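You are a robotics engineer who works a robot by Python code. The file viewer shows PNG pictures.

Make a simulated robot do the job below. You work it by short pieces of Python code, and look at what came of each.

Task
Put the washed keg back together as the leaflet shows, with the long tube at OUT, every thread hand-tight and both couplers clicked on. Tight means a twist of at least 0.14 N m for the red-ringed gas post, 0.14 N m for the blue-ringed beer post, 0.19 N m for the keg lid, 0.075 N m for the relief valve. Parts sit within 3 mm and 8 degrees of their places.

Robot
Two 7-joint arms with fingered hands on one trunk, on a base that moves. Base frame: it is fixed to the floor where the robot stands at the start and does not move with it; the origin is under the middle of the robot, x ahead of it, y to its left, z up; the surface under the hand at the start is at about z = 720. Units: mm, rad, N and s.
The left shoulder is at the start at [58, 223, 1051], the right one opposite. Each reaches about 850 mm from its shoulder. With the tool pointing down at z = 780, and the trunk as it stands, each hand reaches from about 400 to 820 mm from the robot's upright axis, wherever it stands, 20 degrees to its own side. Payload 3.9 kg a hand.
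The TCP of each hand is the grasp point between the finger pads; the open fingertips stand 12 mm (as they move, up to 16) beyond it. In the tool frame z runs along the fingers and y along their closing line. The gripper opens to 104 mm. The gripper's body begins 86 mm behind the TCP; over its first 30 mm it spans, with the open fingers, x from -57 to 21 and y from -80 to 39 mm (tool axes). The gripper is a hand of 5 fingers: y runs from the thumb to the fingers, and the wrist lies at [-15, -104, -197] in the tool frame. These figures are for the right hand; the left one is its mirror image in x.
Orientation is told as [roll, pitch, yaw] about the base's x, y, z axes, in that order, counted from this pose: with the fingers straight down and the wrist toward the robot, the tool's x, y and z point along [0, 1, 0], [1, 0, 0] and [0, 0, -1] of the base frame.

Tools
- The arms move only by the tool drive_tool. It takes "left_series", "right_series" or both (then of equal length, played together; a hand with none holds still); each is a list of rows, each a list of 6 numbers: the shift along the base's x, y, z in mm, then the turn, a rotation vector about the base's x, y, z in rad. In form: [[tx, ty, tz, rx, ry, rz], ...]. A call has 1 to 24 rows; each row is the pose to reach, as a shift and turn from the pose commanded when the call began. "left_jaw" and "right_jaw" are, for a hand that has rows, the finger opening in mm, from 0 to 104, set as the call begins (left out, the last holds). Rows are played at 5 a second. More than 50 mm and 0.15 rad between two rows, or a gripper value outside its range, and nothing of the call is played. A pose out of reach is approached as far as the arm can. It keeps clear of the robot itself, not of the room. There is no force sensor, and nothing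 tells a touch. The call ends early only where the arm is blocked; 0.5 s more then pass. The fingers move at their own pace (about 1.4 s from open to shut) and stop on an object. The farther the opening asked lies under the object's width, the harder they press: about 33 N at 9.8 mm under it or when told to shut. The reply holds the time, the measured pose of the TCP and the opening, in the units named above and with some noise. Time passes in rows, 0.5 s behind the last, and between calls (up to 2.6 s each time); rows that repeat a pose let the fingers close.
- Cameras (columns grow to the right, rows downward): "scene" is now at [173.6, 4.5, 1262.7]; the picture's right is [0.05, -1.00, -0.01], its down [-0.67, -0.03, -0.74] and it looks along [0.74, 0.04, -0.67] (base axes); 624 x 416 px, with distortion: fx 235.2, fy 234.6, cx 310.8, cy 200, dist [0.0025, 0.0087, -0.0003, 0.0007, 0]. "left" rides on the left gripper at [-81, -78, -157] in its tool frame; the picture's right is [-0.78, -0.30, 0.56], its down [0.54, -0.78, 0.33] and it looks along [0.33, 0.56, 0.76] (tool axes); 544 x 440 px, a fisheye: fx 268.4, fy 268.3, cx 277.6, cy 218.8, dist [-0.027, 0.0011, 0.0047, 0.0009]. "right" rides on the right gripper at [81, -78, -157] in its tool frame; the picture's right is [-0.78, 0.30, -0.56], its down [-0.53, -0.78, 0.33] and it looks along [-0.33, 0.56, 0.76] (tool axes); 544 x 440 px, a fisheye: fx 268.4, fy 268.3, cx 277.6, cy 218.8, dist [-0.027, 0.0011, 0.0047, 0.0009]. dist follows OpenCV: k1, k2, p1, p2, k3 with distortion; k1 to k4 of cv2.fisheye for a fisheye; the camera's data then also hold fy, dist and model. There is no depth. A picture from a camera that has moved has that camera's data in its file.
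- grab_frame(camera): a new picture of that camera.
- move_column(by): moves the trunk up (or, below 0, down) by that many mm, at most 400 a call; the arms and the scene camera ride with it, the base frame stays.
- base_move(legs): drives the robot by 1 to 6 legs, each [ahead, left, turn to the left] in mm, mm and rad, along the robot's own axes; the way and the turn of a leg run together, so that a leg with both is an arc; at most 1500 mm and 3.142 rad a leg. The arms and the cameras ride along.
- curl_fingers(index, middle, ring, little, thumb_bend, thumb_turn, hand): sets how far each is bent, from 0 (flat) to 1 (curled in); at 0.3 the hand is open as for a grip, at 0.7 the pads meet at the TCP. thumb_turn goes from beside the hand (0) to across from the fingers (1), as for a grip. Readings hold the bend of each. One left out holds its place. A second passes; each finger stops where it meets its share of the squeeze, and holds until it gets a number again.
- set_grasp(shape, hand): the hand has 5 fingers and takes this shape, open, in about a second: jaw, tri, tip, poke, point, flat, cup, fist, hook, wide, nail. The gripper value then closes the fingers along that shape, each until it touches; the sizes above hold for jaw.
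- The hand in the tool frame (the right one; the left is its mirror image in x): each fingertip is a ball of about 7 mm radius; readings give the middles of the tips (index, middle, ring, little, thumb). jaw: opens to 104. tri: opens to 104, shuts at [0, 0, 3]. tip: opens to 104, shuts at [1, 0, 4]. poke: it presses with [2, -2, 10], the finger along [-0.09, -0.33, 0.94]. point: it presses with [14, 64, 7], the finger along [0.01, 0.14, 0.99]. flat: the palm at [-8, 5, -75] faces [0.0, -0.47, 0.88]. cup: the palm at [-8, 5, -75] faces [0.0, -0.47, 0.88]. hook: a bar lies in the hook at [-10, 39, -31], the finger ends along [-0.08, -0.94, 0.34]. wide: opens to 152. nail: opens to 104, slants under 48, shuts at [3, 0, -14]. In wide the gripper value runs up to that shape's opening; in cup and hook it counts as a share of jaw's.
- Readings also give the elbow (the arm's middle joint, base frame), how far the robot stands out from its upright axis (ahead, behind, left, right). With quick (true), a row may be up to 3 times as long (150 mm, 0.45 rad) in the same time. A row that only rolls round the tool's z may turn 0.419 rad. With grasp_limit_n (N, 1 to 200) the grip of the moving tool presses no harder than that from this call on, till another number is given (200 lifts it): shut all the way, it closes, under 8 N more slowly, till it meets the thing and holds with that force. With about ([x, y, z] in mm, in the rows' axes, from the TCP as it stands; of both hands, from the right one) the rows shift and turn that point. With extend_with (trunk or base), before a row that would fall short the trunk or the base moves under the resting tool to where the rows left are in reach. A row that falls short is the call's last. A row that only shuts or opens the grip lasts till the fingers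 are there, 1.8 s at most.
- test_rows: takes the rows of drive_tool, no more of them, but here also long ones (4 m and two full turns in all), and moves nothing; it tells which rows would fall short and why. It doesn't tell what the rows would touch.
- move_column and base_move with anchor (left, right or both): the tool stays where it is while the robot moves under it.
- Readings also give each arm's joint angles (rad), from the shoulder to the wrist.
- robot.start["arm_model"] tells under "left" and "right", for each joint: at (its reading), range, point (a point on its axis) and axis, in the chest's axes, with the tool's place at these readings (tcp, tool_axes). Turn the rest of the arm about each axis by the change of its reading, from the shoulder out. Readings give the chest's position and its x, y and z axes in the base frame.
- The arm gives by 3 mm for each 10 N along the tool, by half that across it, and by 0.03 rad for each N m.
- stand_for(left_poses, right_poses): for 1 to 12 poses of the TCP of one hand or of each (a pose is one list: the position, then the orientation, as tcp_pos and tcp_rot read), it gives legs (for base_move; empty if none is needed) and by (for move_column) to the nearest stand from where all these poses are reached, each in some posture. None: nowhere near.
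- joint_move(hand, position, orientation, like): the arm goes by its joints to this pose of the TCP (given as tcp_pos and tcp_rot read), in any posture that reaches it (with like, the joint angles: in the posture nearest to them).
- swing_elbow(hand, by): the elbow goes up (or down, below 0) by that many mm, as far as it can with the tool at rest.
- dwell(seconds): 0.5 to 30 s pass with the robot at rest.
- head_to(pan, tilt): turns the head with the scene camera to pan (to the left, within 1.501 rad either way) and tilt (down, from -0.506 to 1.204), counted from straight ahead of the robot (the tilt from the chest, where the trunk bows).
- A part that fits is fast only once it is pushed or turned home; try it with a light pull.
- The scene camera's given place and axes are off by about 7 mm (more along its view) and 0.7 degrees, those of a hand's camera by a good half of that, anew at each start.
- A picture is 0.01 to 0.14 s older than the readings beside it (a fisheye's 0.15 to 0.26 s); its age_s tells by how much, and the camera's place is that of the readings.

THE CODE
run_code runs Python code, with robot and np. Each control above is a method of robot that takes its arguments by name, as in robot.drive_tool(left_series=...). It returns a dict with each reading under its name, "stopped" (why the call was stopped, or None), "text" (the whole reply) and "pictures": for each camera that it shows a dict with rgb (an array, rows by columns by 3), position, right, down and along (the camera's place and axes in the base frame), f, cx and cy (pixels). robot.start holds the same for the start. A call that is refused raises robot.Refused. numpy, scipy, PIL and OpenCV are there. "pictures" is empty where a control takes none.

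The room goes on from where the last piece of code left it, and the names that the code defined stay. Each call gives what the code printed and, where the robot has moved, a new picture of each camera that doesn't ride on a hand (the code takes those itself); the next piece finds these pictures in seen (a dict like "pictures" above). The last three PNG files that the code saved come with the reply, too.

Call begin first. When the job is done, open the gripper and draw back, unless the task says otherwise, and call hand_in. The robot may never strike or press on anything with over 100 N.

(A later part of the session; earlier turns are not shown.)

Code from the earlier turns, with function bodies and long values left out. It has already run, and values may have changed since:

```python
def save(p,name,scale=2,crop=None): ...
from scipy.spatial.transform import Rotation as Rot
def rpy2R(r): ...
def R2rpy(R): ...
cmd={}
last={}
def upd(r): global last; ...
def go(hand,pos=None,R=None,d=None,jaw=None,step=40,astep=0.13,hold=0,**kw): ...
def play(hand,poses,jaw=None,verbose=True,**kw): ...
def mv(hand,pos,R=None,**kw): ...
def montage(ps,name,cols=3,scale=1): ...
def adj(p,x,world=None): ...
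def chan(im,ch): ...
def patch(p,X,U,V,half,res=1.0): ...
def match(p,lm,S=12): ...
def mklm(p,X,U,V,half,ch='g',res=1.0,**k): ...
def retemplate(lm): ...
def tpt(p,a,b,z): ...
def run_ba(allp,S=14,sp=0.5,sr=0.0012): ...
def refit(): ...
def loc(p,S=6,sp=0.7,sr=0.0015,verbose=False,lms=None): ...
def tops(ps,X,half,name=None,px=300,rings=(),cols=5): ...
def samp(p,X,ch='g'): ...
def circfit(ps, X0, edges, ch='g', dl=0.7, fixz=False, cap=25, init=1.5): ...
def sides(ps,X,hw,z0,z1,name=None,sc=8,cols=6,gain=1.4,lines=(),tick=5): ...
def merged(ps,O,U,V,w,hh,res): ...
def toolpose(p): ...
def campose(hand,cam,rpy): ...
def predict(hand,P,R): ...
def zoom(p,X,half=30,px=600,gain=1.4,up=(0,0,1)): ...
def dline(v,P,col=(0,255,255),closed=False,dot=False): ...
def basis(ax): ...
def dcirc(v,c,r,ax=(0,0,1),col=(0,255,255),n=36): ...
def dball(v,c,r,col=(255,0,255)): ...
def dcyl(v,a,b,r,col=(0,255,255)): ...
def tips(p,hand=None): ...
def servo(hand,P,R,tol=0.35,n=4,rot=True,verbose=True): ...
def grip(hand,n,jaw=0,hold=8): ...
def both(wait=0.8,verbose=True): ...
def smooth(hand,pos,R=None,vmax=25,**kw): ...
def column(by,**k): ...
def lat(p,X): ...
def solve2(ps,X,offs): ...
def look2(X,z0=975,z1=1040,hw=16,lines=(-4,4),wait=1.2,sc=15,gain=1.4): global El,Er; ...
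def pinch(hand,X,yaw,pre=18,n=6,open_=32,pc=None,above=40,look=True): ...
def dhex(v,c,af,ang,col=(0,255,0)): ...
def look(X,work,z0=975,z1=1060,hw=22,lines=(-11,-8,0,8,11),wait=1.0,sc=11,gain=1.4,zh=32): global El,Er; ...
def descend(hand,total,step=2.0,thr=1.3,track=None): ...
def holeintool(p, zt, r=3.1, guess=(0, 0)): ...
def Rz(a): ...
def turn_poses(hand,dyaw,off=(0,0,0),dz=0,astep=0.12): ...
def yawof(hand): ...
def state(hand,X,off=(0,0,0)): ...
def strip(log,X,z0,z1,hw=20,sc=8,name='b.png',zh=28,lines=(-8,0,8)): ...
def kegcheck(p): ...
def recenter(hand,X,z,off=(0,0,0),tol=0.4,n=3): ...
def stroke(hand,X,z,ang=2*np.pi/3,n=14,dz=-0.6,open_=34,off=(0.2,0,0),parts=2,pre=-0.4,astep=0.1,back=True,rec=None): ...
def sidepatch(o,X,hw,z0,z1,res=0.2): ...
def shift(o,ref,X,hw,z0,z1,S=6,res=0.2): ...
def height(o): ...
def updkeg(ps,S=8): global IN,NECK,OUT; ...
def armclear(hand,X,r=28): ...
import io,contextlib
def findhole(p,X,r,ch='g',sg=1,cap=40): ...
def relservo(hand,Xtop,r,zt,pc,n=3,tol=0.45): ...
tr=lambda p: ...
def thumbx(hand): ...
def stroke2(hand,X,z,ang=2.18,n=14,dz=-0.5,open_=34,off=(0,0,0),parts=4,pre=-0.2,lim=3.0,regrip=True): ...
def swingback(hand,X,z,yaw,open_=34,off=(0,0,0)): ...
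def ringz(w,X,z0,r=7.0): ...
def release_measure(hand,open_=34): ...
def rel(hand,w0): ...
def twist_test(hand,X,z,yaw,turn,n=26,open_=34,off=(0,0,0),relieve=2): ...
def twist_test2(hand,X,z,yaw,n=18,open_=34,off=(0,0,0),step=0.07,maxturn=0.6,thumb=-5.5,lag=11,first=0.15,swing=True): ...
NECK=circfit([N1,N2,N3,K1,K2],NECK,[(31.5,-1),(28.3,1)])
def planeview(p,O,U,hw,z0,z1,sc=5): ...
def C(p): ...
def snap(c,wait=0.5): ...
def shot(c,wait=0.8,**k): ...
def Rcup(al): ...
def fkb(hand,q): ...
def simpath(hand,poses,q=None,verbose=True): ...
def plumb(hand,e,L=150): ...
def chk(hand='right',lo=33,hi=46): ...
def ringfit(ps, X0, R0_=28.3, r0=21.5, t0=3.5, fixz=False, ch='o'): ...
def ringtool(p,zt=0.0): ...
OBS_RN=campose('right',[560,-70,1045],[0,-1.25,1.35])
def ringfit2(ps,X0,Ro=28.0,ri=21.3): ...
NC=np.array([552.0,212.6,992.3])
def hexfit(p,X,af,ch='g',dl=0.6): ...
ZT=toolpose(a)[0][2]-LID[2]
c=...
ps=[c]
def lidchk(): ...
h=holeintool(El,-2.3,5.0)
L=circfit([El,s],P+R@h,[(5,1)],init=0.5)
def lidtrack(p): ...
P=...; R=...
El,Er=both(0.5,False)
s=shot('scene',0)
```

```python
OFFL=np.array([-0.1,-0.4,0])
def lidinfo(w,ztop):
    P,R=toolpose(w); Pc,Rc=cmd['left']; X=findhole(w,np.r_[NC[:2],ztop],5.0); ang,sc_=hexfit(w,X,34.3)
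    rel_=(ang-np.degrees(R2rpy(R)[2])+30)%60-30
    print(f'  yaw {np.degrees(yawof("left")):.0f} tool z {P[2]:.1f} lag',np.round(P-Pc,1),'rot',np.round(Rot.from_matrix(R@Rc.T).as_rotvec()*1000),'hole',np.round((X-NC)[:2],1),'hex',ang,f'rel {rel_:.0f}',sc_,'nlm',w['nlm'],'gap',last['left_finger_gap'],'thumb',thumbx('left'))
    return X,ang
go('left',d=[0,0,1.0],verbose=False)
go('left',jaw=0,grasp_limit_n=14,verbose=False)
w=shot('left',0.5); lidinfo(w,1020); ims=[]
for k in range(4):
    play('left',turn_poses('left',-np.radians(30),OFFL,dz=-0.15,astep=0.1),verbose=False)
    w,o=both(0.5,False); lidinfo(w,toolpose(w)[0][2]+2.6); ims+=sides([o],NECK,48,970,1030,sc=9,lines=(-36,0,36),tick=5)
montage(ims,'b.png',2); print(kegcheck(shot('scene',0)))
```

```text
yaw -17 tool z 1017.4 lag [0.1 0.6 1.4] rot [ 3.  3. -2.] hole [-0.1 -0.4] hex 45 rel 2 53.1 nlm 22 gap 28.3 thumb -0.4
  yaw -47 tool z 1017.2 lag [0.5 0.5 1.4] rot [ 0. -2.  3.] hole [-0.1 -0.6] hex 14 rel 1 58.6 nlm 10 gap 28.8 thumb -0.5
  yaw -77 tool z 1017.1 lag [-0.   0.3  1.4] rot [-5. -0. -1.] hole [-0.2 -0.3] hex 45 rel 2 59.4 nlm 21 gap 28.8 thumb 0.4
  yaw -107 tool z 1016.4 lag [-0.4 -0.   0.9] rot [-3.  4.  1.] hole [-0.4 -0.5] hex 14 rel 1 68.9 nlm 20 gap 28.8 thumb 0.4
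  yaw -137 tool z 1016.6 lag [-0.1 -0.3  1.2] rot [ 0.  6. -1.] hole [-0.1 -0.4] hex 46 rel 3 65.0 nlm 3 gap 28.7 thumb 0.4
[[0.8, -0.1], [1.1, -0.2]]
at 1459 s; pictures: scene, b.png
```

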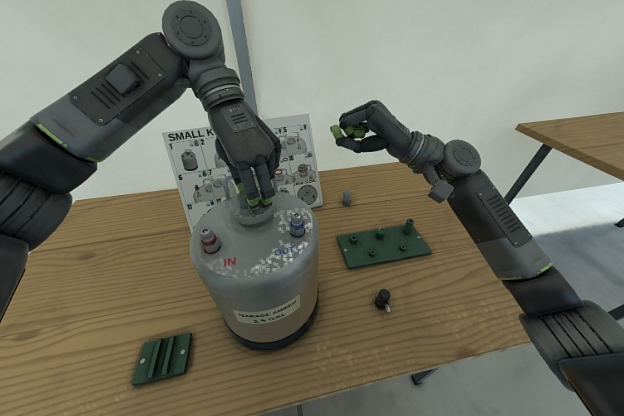

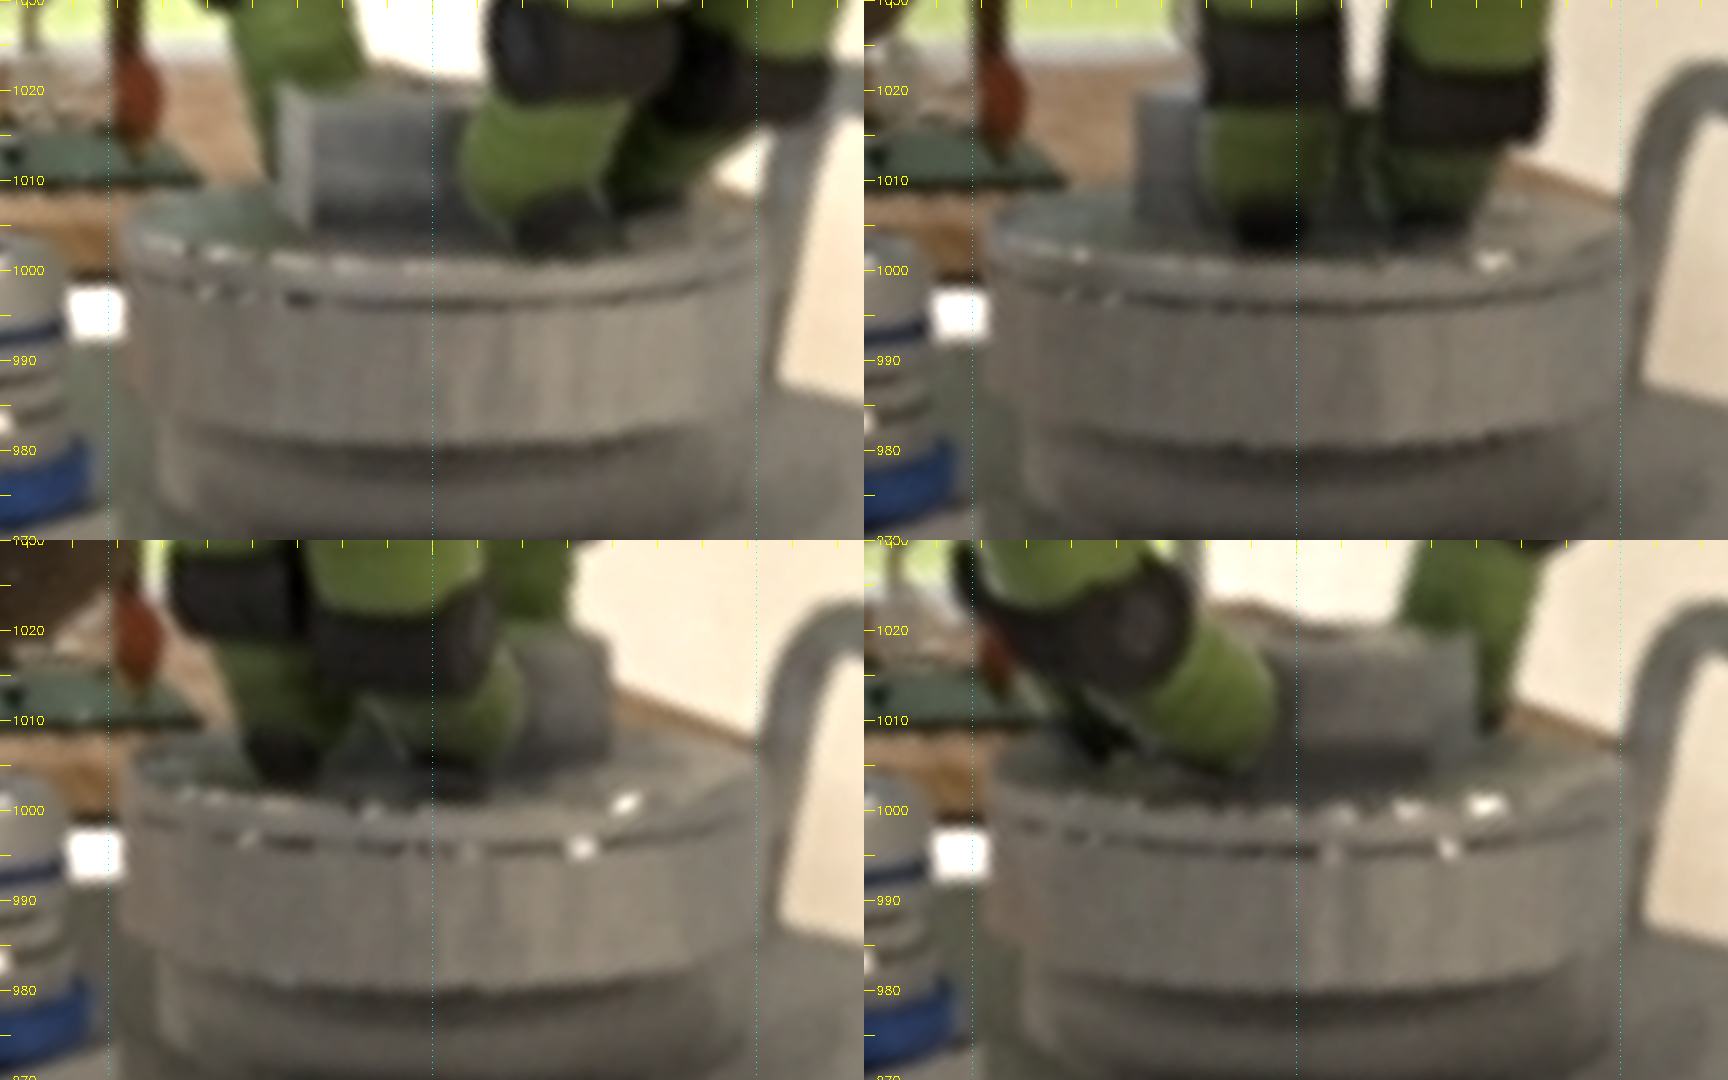

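```python
def zprof(o,X,z0,z1,hw=12,r=0):
    d=np.array(X,float)-o['position']; d[2]=0; d/=np.linalg.norm(d); U=np.array([d[1],-d[0],0]); zs=np.arange(z0,z1,0.1); out=[]
    for a in np.linspace(-hw,hw,13):
        B=np.r_[X[:2],0]+a*U-d*np.sqrt(max(r*r-a*a,0)); out.append(samp(o,B+np.outer(zs,[0,0,1]),'g'))
    return zs,np.mean(out,0)
def lidz(o):
    zs,g=zprof(o,NC,978,992,hw=12,r=36); dg=np.gradient(g); return round(zs[np.argmax(dg)],1)   # lower edge of skirt
print(lidz(o))
LZ0=lidz(o); HEXTOP0=1019.3; turned=120
def lidstroke(n=13,y0=-17,parts=4,ang=120):
    global turned,w,o
    o=shot('right',0); ztop=HEXTOP0+lidz(o)-LZ0
    go('left',jaw=48,hold=3,verbose=False)
    play('left',turn_poses('left',np.radians(y0)-yawof('left'),OFFL,dz=0.8,astep=0.14),verbose=False)
    with contextlib.redirect_stdout(io.StringIO()): w=recenter('left',NC+[-0.1,-0.4,0],ztop-2.3,OFFL)
    X,a0=lidinfo(w,ztop); r0=(a0-np.degrees(R2rpy(toolpose(w)[1])[2])+30)%60-30
    if abs(r0)>5: play('left',turn_poses('left',np.radians(r0),OFFL),verbose=False)
    go('left',jaw=0,hold=4,grasp_limit_n=n,verbose=False); go('left',d=[0,0,-0.5],verbose=False)
    w=shot('left',0.5); X,a0=lidinfo(w,ztop); r0=(a0-np.degrees(R2rpy(toolpose(w)[1])[2])+30)%60-30; x0=thumbx('left')
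    for k in range(parts):
        play('left',turn_poses('left',-np.radians(ang/parts),OFFL,dz=-0.7/parts,astep=0.1),verbose=False); turned+=ang/parts
        w,o=both(0.5,False); X,a=lidinfo(w,ztop); r=(a-np.degrees(R2rpy(toolpose(w)[1])[2])+30)%60-30
        if r-r0>6 or thumbx('left')-x0<-3.2: print('STALL',turned,lidz(o)); return True
    print('turned',turned,'skirt z',lidz(o)); return False
for i in range(3):
    if lidstroke(): break
print(kegcheck(shot('scene',0))); sides([o],NECK,48,970,1030,'b.png',sc=9,lines=(-36,0,36),tick=5,cols=1)
```

```text
988.3
  yaw -17 tool z 1016.8 lag [0.4 0.9 0.3] rot [-2.  2. -0.] hole [-0.1 -0.4] hex 55 rel 12 58.9 nlm 21 gap 48.3 thumb 0.4
  yaw -5 tool z 1016.7 lag [0.5 1.5 0.7] rot [-1.  3.  4.] hole [-0.  -0.4] hex 57 rel 2 46.1 nlm 31 gap 28.8 thumb 0.5
  yaw -35 tool z 1016.5 lag [0.5 1.1 0.7] rot [-2. -0.  4.] hole [-0.2 -0.5] hex 28 rel 3 53.3 nlm 11 gap 28.8 thumb 0.5
  yaw -65 tool z 1016.2 lag [0.4 0.5 0.5] rot [-4. -1. -0.] hole [-0.5 -0.4] hex 56 rel 1 56.9 nlm 19 gap 28.7 thumb 0.5
  yaw -95 tool z 1015.7 lag [0.2 0.2 0.2] rot [-5.  0.  1.] hole [-0.8 -0. ] hex 28 rel 3 58.7 nlm 24 gap 28.6 thumb -1.0
  yaw -125 tool z 1015.7 lag [-0.4  0.2  0.3] rot [-5.  3.  1.] hole [-0.3  0.2] hex 58 rel 3 73.1 nlm 5 gap 28.6 thumb -1.0
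turned 240.0 skirt z 987.7
  yaw -17 tool z 1016.4 lag [ 0.7  1.2 -0.3] rot [ 0. -3.  1.] hole [-0.3 -0.5] hex 57 rel 14 54.2 nlm 21 gap 48.1 thumb -0.1
  yaw -3 tool z 1016.1 lag [ 0.3  0.7 -0.1] rot [ 6.  1. -2.] hole [-0.4 -0.6] hex 59 rel 2 48.0 nlm 33 gap 30.2 thumb -0.3
  yaw -33 tool z 1016.4 lag [0.5 0.6 0.3] rot [4. 4. 2.] hole [-0.4 -0.5] hex 32 rel 5 63.9 nlm 11 gap 28.5 thumb 0.2
  yaw -63 tool z 1016.3 lag [0.1 0.6 0.4] rot [2. 3. 0.] hole [-0.6 -0.2] hex 58 rel 1 60.2 nlm 20 gap 29.5 thumb 0.2
  yaw -93 tool z 1016.0 lag [-0.   0.7  0.3] rot [-3.  5.  1.] hole [-0.6  0.1] hex 30 rel 3 56.0 nlm 24 gap 29.4 thumb 0.2
  yaw -123 tool z 1015.6 lag [-0.4  0.8  0. ] rot [-4.  5.  5.] hole [-0.4  0.6] hex 59 rel 2 65.4 nlm 8 gap 28.2 thumb 1.4
turned 360.0 skirt z 986.9
  yaw -17 tool z 1015.7 lag [ 0.   0.4 -0.1] rot [-1. -2.  1.] hole [-0.3 -0.4] hex 56 rel 13 58.1 nlm 22 gap 48.4 thumb 0.7
  yaw -4 tool z 1015.6 lag [-0.   1.1  0.3] rot [4. 1. 4.] hole [-0.1 -0.5] hex 59 rel 3 47.0 nlm 33 gap 30.4 thumb 0.2
  yaw -34 tool z 1015.0 lag [ 0.4  1.3 -0.1] rot [1. 3. 0.] hole [-0.5 -0.5] hex 32 rel 6 67.4 nlm 12 gap 30.0 thumb -1.1
  yaw -64 tool z 1014.9 lag [ 0.2  0.8 -0. ] rot [ 1. -1.  2.] hole [-0.6 -0.2] hex 57 rel 1 73.7 nlm 20 gap 30.1 thumb 1.3
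  yaw -94 tool z 1014.4 lag [ 0.2  0.5 -0.4] rot [1. 0. 2.] hole [-0.7  0.2] hex 28 rel 2 65.7 nlm 23 gap 31.0 thumb 0.1
  yaw -124 tool z 1013.6 lag [-0.1  0.1 -1. ] rot [-5.  4.  0.] hole [-0.5  0.5] hex 0 rel 4 72.4 nlm 6 gap 31.4 thumb -0.2
turned 480.0 skirt z 986.1
[[0.7, -0.1], [0.6, -0.2]]
at 1522 s; pictures: scene, b.png
```

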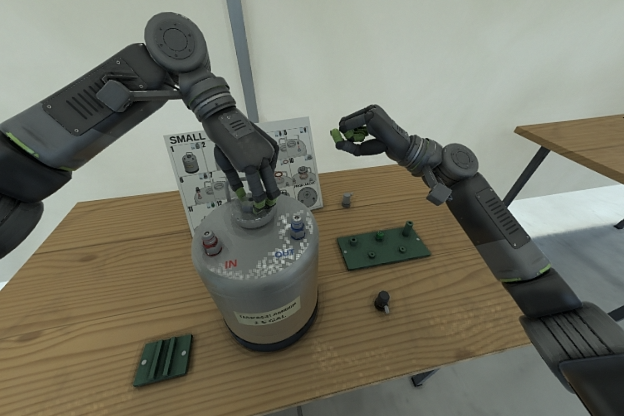

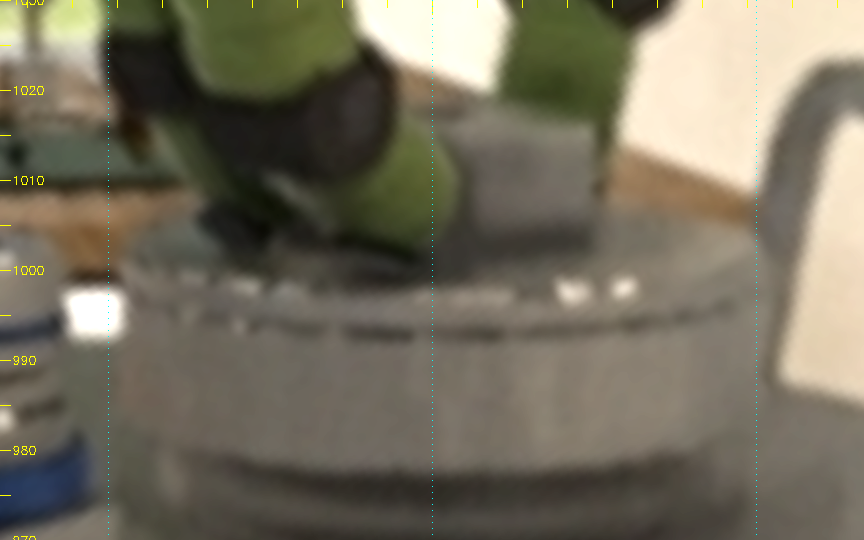

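```python
st=lidstroke(ang=135,parts=5)
for i in range(3):
    if st: break
    st=lidstroke(parts=5)
print(kegcheck(shot('scene',0))); sides([o],NECK,48,970,1030,'b.png',sc=9,lines=(-36,0,36),tick=5,cols=1)
```

```text
yaw -17 tool z 1014.9 lag [ 0.6  1.1 -0.4] rot [-0.  2.  2.] hole [-0.3 -0.5] hex 59 rel 16 62.7 nlm 22 gap 48.3 thumb 0.2
  yaw -1 tool z 1014.6 lag [ 0.8  0.8 -0.1] rot [ 4.  2. -2.] hole [-0.4 -0.5] hex 2 rel 3 51.0 nlm 35 gap 27.0 thumb -0.4
  yaw -28 tool z 1015.2 lag [0.8 0.9 0.6] rot [2. 0. 6.] hole [-0.1 -0.3] hex 36 rel 4 42.3 nlm 14 gap 27.1 thumb 0.8
  yaw -55 tool z 1014.7 lag [0.2 0.7 0.3] rot [-1. -2.  0.] hole [-0.5 -0.3] hex 6 rel 1 68.0 nlm 16 gap 26.5 thumb 0.8
  yaw -82 tool z 1014.2 lag [ 0.2  0.3 -0.1] rot [-3.  0.  1.] hole [-0.8  0. ] hex 40 rel 2 58.6 nlm 23 gap 26.6 thumb 0.8
  yaw -109 tool z 1013.5 lag [-0.4  0.2 -0.6] rot [-3.  1.  5.] hole [-1.   0.4] hex 12 rel 1 67.4 nlm 20 gap 26.5 thumb 0.8
  yaw -136 tool z 1013.6 lag [-0.3  0.4 -0.5] rot [-3.  5.  0.] hole [-0.1  0.5] hex 46 rel 2 67.9 nlm 3 gap 27.2 thumb 0.8
turned 615.0 skirt z 985.2
  yaw -17 tool z 1014.2 lag [0.6 1.  0.3] rot [ 3. -4.  0.] hole [-0.4 -0.6] hex 45 rel 2 44.5 nlm 22 gap 47.8 thumb -0.1
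  yaw -17 tool z 1013.8 lag [0.5 0.7 0.4] rot [ 2. -5.  0.] hole [-0.5 -0.6] hex 46 rel 3 47.2 nlm 23 gap 29.2 thumb 0.2
  yaw -41 tool z 1013.6 lag [0.7 0.5 0.3] rot [1. 2. 1.] hole [-0.5 -0.7] hex 24 rel 5 58.4 nlm 9 gap 29.7 thumb 0.5
  yaw -65 tool z 1013.6 lag [0.5 0.4 0.4] rot [-2. -1.  0.] hole [-0.6 -0.2] hex 59 rel 4 58.2 nlm 20 gap 29.7 thumb 0.5
  yaw -89 tool z 1013.3 lag [0.3 0.  0.3] rot [-2.  0.  1.] hole [-0.6  0. ] hex 33 rel 2 60.3 nlm 24 gap 30.1 thumb 0.5
  yaw -113 tool z 1013.1 lag [0.  0.  0.2] rot [-5.  4.  1.] hole [-0.4  0.5] hex 10 rel 3 70.3 nlm 17 gap 29.9 thumb 0.5
  yaw -137 tool z 1013.1 lag [-0.2 -0.   0.4] rot [-1.  2. -3.] hole [-0.   0.5] hex 48 rel 5 72.8 nlm 3 gap 30.1 thumb 0.5
turned 735.0 skirt z 984.3
  yaw -17 tool z 1012.8 lag [0.3 1.5 0.3] rot [2. 3. 3.] hole [-0.3 -0.5] hex 48 rel 5 53.9 nlm 23 gap 48.1 thumb 0.4
  yaw -17 tool z 1012.4 lag [0.4 1.  0.4] rot [0. 2. 5.] hole [-0.2 -0.5] hex 49 rel 6 57.3 nlm 23 gap 29.6 thumb 0.3
  yaw -41 tool z 1012.2 lag [0.6 0.7 0.3] rot [ 2.  4. -1.] hole [-0.4 -0.8] hex 25 rel 6 70.5 nlm 9 gap 29.3 thumb 0.3
  yaw -65 tool z 1012.3 lag [0.3 0.5 0.6] rot [-1.  4. -2.] hole [-0.5 -0.3] hex 0 rel 5 75.1 nlm 20 gap 29.5 thumb -1.4
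  yaw -89 tool z 1011.9 lag [-0.3  0.4  0.3] rot [-4.  4. -2.] hole [-0.7 -0. ] hex 35 rel 4 61.2 nlm 24 gap 28.8 thumb 0.3
  yaw -113 tool z 1011.8 lag [-1.   1.   0.5] rot [-6.  5. -0.] hole [-0.4  0.4] hex 12 rel 5 72.2 nlm 17 gap 28.7 thumb 0.3
  yaw -137 tool z 1011.9 lag [-0.9  1.   0.7] rot [-2.  3. -1.] hole [-0.1  0.2] hex 46 rel 3 68.7 nlm 3 gap 28.1 thumb 0.3
turned 855.0 skirt z 983.6
  yaw -17 tool z 1011.6 lag [-0.1  1.1  0.1] rot [-1. -0. -2.] hole [-0.5 -0.7] hex 49 rel 6 53.8 nlm 22 gap 47.9 thumb 0.1
  yaw -11 tool z 1011.6 lag [1.2 0.1 0.6] rot [-2.  1. -0.] hole [-0.2 -0.5] hex 53 rel 4 44.5 nlm 28 gap 30.6 thumb -0.3
  yaw -35 tool z 1011.6 lag [ 0.9 -0.1  0.8] rot [-2.  1.  1.] hole [-0.3 -0.4] hex 29 rel 4 53.6 nlm 10 gap 30.1 thumb 1.0
  yaw -59 tool z 1011.3 lag [ 0.4 -0.9  0.6] rot [ 1. -1.  0.] hole [-0.7 -0.3] hex 3 rel 2 61.3 nlm 17 gap 30.1 thumb -0.6
  yaw -83 tool z 1011.3 lag [ 0.2 -0.9  0.7] rot [-3.  3. -2.] hole [-0.7  0. ] hex 39 rel 2 55.0 nlm 22 gap 29.9 thumb -1.1
  yaw -107 tool z 1010.6 lag [-0.7 -1.2  0.1] rot [-6.  4. -0.] hole [-0.9  0.3] hex 16 rel 3 63.4 nlm 19 gap 28.4 thumb 0.0
  yaw -131 tool z 1010.8 lag [-1.  -0.8  0.5] rot [-3.  4.  3.] hole [-0.2  0.4] hex 52 rel 3 64.9 nlm 3 gap 28.4 thumb 0.0
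turned 975.0 skirt z 982.6
[[0.8, -0.0], [0.7, -0.2]]
at 1605 s; pictures: scene, b.png
```

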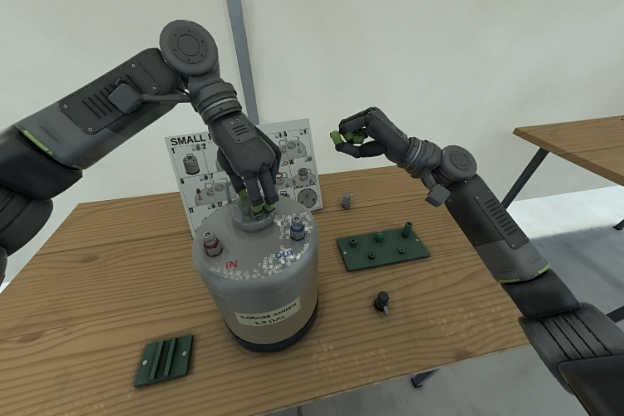

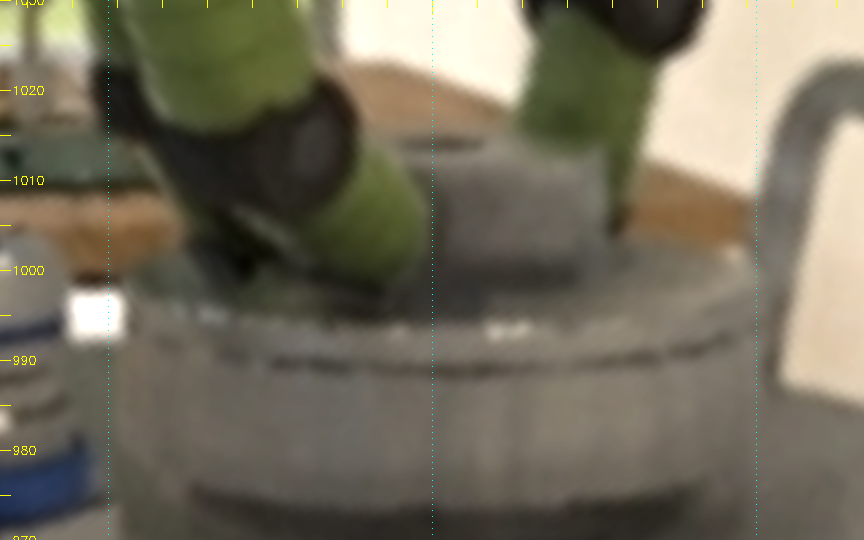

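```python
for i in range(3):
    st=lidstroke(parts=8)
    if st: break
print(kegcheck(shot('scene',0))); sides([o],NECK,48,970,1030,'b.png',sc=9,lines=(-36,0,36),tick=5,cols=1)
```

```text
yaw -17 tool z 1011.3 lag [0.6 0.9 0.5] rot [-1. -1. -0.] hole [-0.3 -0.6] hex 50 rel 7 61.4 nlm 23 gap 49.2 thumb 0.3
  yaw -10 tool z 1011.1 lag [0.2 0.6 0.9] rot [-0.  1.  2.] hole [-0.2 -0.5] hex 53 rel 3 51.5 nlm 27 gap 29.4 thumb 0.1
  yaw -25 tool z 1010.9 lag [0.4 0.8 0.7] rot [ 1. -0. -1.] hole [-0.3 -0.4] hex 40 rel 5 61.9 nlm 15 gap 29.2 thumb -0.1
  yaw -40 tool z 1011.0 lag [-0.   0.4  0.9] rot [0. 1. 5.] hole [-0.1 -0.6] hex 24 rel 4 61.2 nlm 10 gap 29.2 thumb 0.9
  yaw -55 tool z 1011.0 lag [-0.3  0.6  1. ] rot [0. 3. 3.] hole [-0.4 -0.4] hex 7 rel 2 69.4 nlm 15 gap 29.2 thumb 0.9
  yaw -70 tool z 1010.7 lag [-0.4  0.3  0.8] rot [-0.  5.  1.] hole [-0.6 -0.2] hex 51 rel 1 61.5 nlm 17 gap 29.2 thumb 1.6
  yaw -85 tool z 1010.6 lag [-0.6  0.5  0.8] rot [-3.  1.  1.] hole [-0.6 -0. ] hex 35 rel -0 61.0 nlm 22 gap 29.2 thumb 1.6
  yaw -100 tool z 1010.2 lag [-0.3  0.4  0.5] rot [-4.  3.  4.] hole [-0.5  0.2] hex 21 rel 1 69.1 nlm 22 gap 29.7 thumb 0.0
  yaw -115 tool z 1010.4 lag [0.  0.5 0.8] rot [-1.  7.  1.] hole [-0.2  0.2] hex 7 rel 2 69.2 nlm 14 gap 29.7 thumb 0.0
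  yaw -130 tool z 1010.2 lag [-0.   0.4  0.6] rot [-1.  0.  0.] hole [-0.1  0.4] hex 53 rel 3 61.8 nlm 4 gap 29.0 thumb -0.3
turned 1095.0 skirt z 981.9
  yaw -17 tool z 1010.6 lag [0.5 1.3 0.3] rot [6. 4. 2.] hole [-0.3 -0.6] hex 53 rel 10 59.8 nlm 23 gap 48.2 thumb -0.2
  yaw -7 tool z 1010.3 lag [0.5 0.6 0.4] rot [ 3. -4.  2.] hole [-0.3 -0.6] hex 55 rel 2 45.1 nlm 30 gap 29.7 thumb -0.4
  yaw -22 tool z 1010.2 lag [0.8 0.8 0.4] rot [ 3. -2.  2.] hole [-0.5 -0.6] hex 42 rel 4 57.3 nlm 17 gap 30.1 thumb -0.5
  yaw -37 tool z 1010.7 lag [0.4 0.4 1. ] rot [ 2. -1.  0.] hole [-0.2 -0.5] hex 27 rel 4 60.8 nlm 10 gap 29.9 thumb -0.5
  yaw -52 tool z 1010.4 lag [-0.   0.   0.8] rot [ 2. -0. -2.] hole [-0.5 -0.4] hex 9 rel 1 59.9 nlm 12 gap 29.9 thumb 0.1
  yaw -67 tool z 1010.2 lag [-0.3  0.1  0.7] rot [-2.  2. -2.] hole [-0.7 -0.2] hex 54 rel 1 57.5 nlm 20 gap 29.2 thumb 0.2
  yaw -82 tool z 1010.2 lag [-0.3  0.4  0.7] rot [-6.  2. -1.] hole [-0.6  0. ] hex 38 rel 0 61.9 nlm 23 gap 28.1 thumb 0.2
  yaw -97 tool z 1010.1 lag [-0.3  0.4  0.7] rot [-4.  1. -3.] hole [-0.7  0.1] hex 24 rel 1 65.8 nlm 23 gap 28.3 thumb 0.2
  yaw -112 tool z 1009.8 lag [-0.3  0.6  0.5] rot [-6.  4.  3.] hole [-0.5  0.4] hex 14 rel 6 73.7 nlm 18 gap 28.8 thumb -1.8
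  yaw -127 tool z 1009.7 lag [-0.9  0.8  0.5] rot [-2.  4.  1.] hole [-0.3  0.3] hex 4 rel 11 69.4 nlm 5 gap 28.1 thumb -2.0
STALL 1215.0 981.5
[[0.6, -0.5], [0.7, -0.3]]
at 1651 s; pictures: scene, b.png
```

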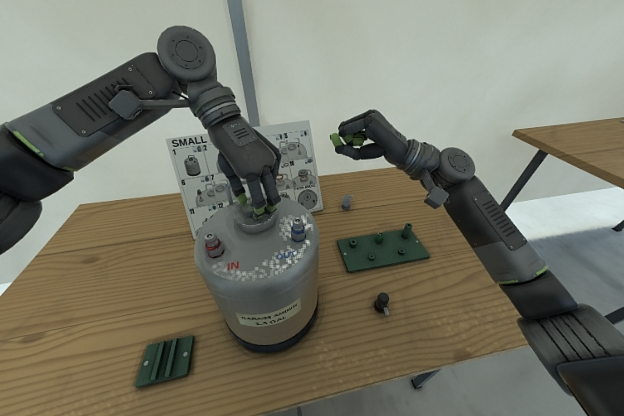

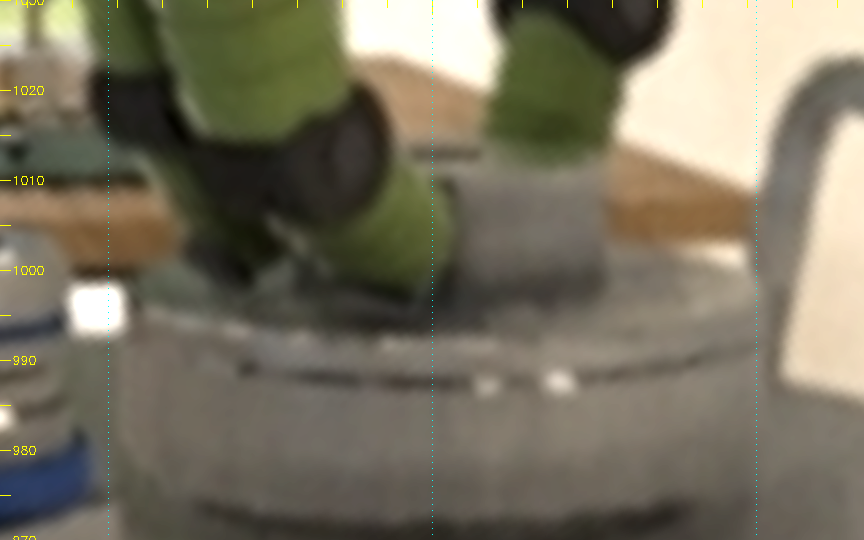

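```python
ZTOP=HEXTOP0+lidz(o)-LZ0; print(ZTOP)
def lidregrip(y0,n):
    global w
    go('left',jaw=48,hold=3,verbose=False)
    play('left',turn_poses('left',np.radians(y0)-yawof('left'),OFFL,dz=0.6,astep=0.14),verbose=False)
    with contextlib.redirect_stdout(io.StringIO()): w=recenter('left',NC+[-0.3,-0.3,0],ZTOP-2.3,OFFL)
    lidinfo(w,ZTOP)
    go('left',jaw=0,hold=4,grasp_limit_n=n,verbose=False)
    w=shot('left',0.5); return lidinfo(w,ZTOP)
def lidtighten(steps,step=6,maxlag=20):
    global w
    w=shot('left',0.5); P,R=toolpose(w); b0=P-cmd['left'][0]
    for k in range(steps):
        play('left',turn_poses('left',-np.radians(step),OFFL,astep=0.05),verbose=False)
        w=shot('left',0.5); X,a=lidinfo(w,ZTOP); P,R=toolpose(w); r=(a-np.degrees(R2rpy(R)[2])+20)%60-20
        d=P-cmd['left'][0]-b0
        if np.linalg.norm(d[:2])>1.2: go('left',d=np.r_[d[:2]*0.7,0],verbose=False); print('   eased',d)
        if r>=maxlag: break
    print([last['left_fingertips'][i] for i in (0,1,4)],kegcheck(shot('scene',0)))
lidregrip(-54,16); lidtighten(7,maxlag=17)
v=zoom(w,np.r_[NC[:2],ZTOP-6],50,700); montage([v],'a.png',1)
```

```text
1012.5
  yaw -54 tool z 1010.5 lag [0.3 1.1 0.7] rot [-2.  0.  2.] hole [-0.4 -0.3] hex 8 rel 2 49.6 nlm 15 gap 47.8 thumb -0.4
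  yaw -54 tool z 1010.2 lag [0.7 0.8 0.4] rot [-2.  0.  1.] hole [-0.3 -0.3] hex 9 rel 3 76.6 nlm 15 gap 27.5 thumb 0.6
  yaw -60 tool z 1010.0 lag [1.3 0.9 0.2] rot [-4. -1.  4.] hole [-0.5 -0.3] hex 4 rel 4 70.5 nlm 18 gap 27.4 thumb -1.8
  yaw -66 tool z 1010.1 lag [1.1 0.8 0.3] rot [-2. -4.  5.] hole [-0.5 -0.2] hex 0 rel 6 63.8 nlm 20 gap 27.2 thumb -1.8
  yaw -72 tool z 1010.2 lag [0.5 0.6 0.4] rot [-3. -4.  8.] hole [-0.5 -0.2] hex 53 rel 5 65.0 nlm 17 gap 27.2 thumb -0.2
  yaw -78 tool z 1010.0 lag [-1.6  0.4  0.2] rot [-5.  4.  6.] hole [-0.5 -0.1] hex 50 rel 8 55.2 nlm 19 gap 27.1 thumb -0.1
   eased [-2.3  -0.35 -0.19]
  yaw -84 tool z 1009.9 lag [-0.7  0.9  0.2] rot [-1.  4.  8.] hole [-0.4 -0.1] hex 51 rel 15 54.4 nlm 21 gap 26.5 thumb -1.6
   eased [-1.4   0.06 -0.21]
  yaw -90 tool z 1009.8 lag [-0.6  1.  -0. ] rot [-5.  6. 13.] hole [-0.5 -0. ] hex 50 rel 19 50.7 nlm 23 gap 26.1 thumb -1.6
   eased [-1.3   0.19 -0.38]
[[-9.2, 17.9, 2.8], [9.2, 19.6, 3.2], [-1.6, -22.1, 3.4]] [[0.8, -0.2], [0.8, -0.4]]
at 1670 s; pictures: scene, a.png
```

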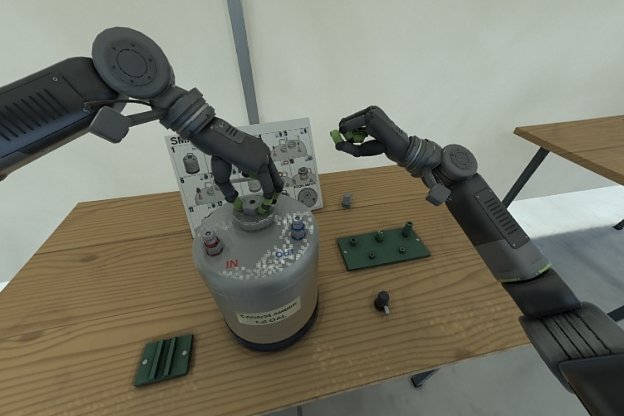

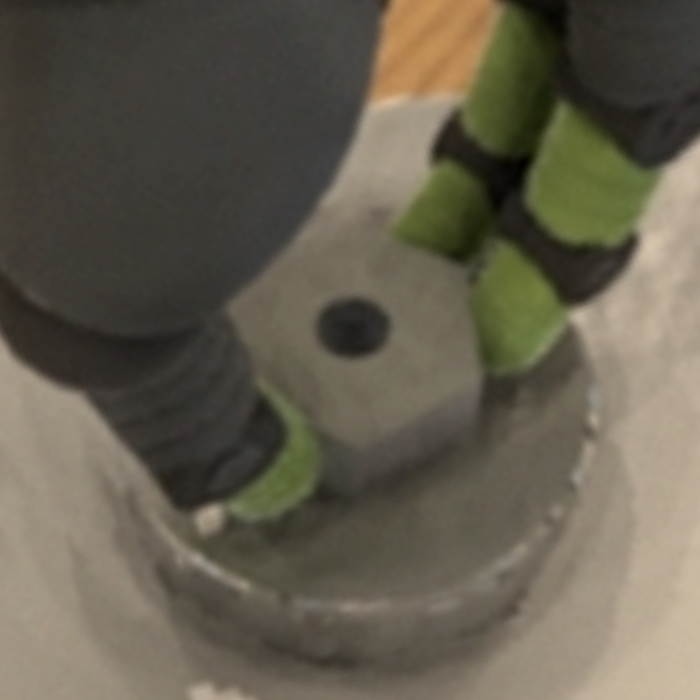

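```python
a,b=release_measure('left',48)
Ra=toolpose(a)[1];Rb=toolpose(b)[1]; rv=Rot.from_matrix(Rb.T@Ra).as_rotvec()*1000; print('in tool axes',rv,'side-load corrected',(-rv[2]+0.53*rv[1])/30,(-rv[2]-0.53*rv[1])/30)
lidinfo(b,ZTOP); o=shot('right',0); print(lidz(o),kegcheck(shot('scene',0)),kegcheck(b))
```

```text
spring-back pos [-0.18  0.39 -0.07] rot mrad [-0.48 -0.11  9.84] => twist N m 0.328 repeat [ 0.1  -0.14 -0.03]
in tool axes [-0.53  0.15 -9.84] side-load corrected 0.33061166379911183 0.32526595474981396
  yaw -90 tool z 1009.9 lag [0.2 0.5 0.1] rot [-4.  5.  3.] hole [-0.6 -0.1] hex 53 rel 23 54.5 nlm 23 gap 47.7 thumb -0.5
981.4 [[1.0, -0.4], [1.0, -0.6]] [[-0.1, 0.5], [-0.0, 0.2]]
at 1674 s; pictures: scene
```

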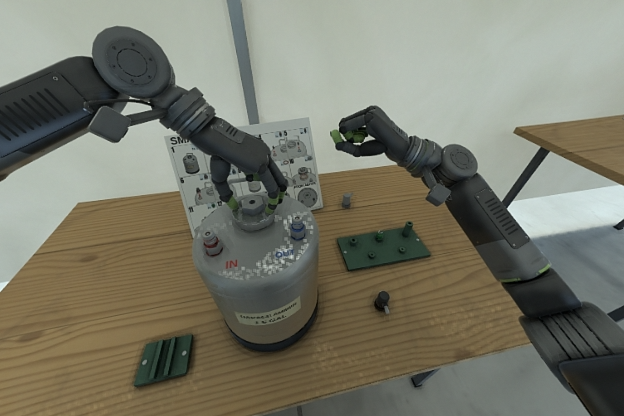

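```python
smooth('left',cmd['left'][0]+[0,0,70],vmax=18)
mv('left',[600,350,1100],[0,0,-1.33],step=30)
upd(robot.set_grasp(shape='fist',hand='left'))
mv('right',[660,-40,1060],OBS_RN[1],step=30)
mv('right',[690,-90,1000],[0,0,1.0],step=30)
upd(robot.set_grasp(shape='tri',hand='right'))
OBS_N2=campose('left',[545,480,1045],[0,-1.25,-1.35]); mv('left',OBS_N2[0],OBS_N2[1],step=25)
mv('right',[719,-76,815],[0,0,1.0],step=30,jaw=44)
a=shot('right',verbose=True); s=shot('scene',0); PRV=np.array([719,-76.4,755.])
montage([zoom(a,PRV,35,800),zoom(s,PRV,35,800)],'a.png',2)
b=shot('left',0,verbose=True); save(b,'b.png',2)
```

```text
left t=1676.1 pos [ 550.1  211.3 1080.4] rpy [-0.004, -0.004, -1.57] err [1.89 0.66 0.62] rerr [-0.004, 0.004, 0.001] gap 47.7 q [ 2.06  0.75 -1.33  1.58  2.21 -1.48 -0.57]
left t=1677.8 pos [ 600.7  352.7 1101.3] rpy [0.002, 0.001, -1.331] err [0.7 2.7 1.3] rerr [0.001, -0.002, -0.001] gap 47.7 q [ 2.07  0.9  -1.33  1.32  2.14 -1.65 -0.7 ]
right t=1681.6 pos [ 659.1  -40.2 1061.5] rpy [0.011, -1.252, 1.343] err [-0.9 -0.2  1.5] rerr [0.003, 0.003, 0.003] gap 0.1 q [ 0.99  0.63 -0.39  1.47  2.47 -0.99 -1.18]
right t=1684.0 pos [ 689.   -89.2 1001.3] rpy [0.006, 0.001, 0.999] err [-1.   0.8  1.3] rerr [0.002, 0.006, -0.001] gap 0.1 q [ 1.72  0.69 -1.1   1.33  1.68 -1.42 -0.35]
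left t=1687.9 pos [ 656.3  333.7 1068.5] rpy [-0.008, -1.247, -1.338] err [0.46 1.08 0.15] rerr [0.002, 0.003, 0.004] gap 0.0 q [ 1.11  0.9  -0.56  1.27  2.84 -1.18 -1.35]
right t=1690.6 pos [716.4 -76.3 816.7] rpy [0.004, 0.0, 1.001] err [-2.6 -0.3  1.7] rerr [0.002, 0.003, 0.001] gap 44.4 q [ 1.42  0.65 -1.17  1.28  1.56 -1.12 -0.48]
loc right 34 [-0.97  2.11  0.08] [ 1.41 -0.23 -1.02] med px 0.069
loc left 21 [-0.86 -0.32  1.64] [-1.62  1.19 -1.68] med px 0.081
at 1691 s; pictures: scene, a.png, b.png
```

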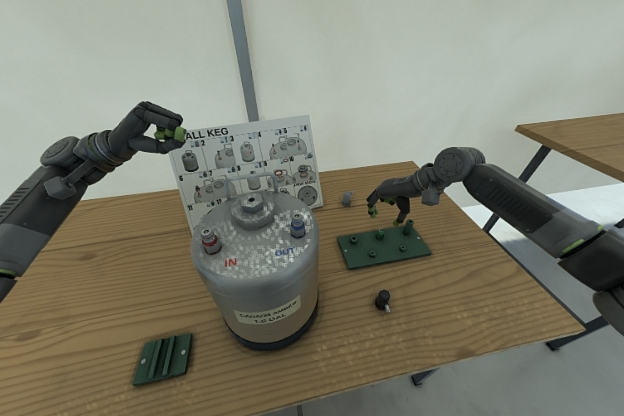

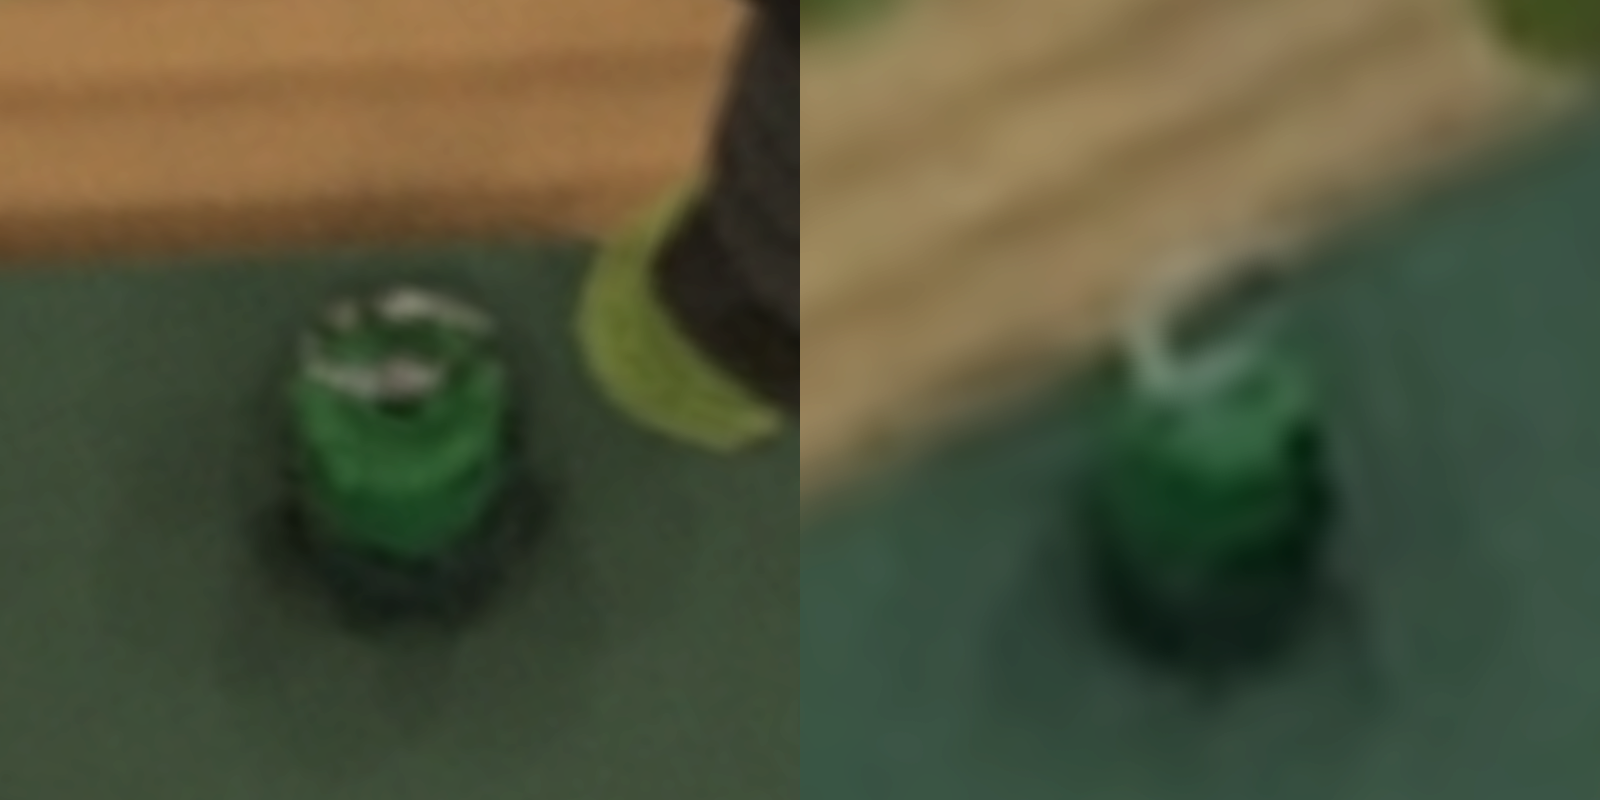

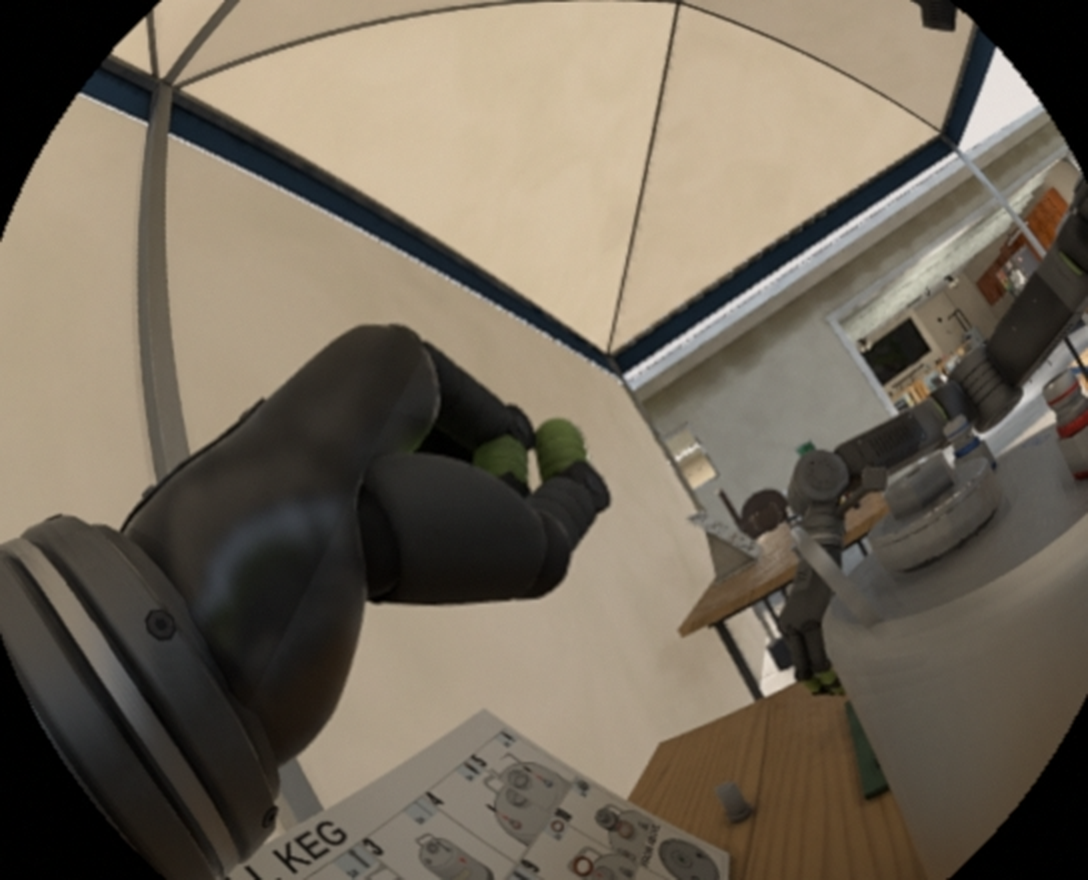

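```python
V=[]
for y in (1.6,1.0,0.4,-0.2):
    Rg=rpy2R([0,0,y]); off=Rg@np.array([-35,25,0.])   # brings the camera nearer over the valve
    mv('right',np.r_[PRV[:2],792]+off,Rg,step=20,jaw=60,verbose=False); V.append(shot('right',0.7)); print(y,V[-1]['nlm'],V[-1]['position'])
tops(V,PRV,20,'a.png',px=450,rings=(9,),cols=4)
montage([zoom(p_,PRV,24,450,gain=2.0) for p_ in V],'b.png',4)
```

```text
1.6 7 [ 675.94 -127.82  952.3 ]
1.0 29 [654.28 -98.16 953.11]
0.4 8 [652.42 -58.26 952.68]
-0.2 6 [674.97 -26.01 952.62]
at 1702 s; pictures: scene, a.png, b.png
```

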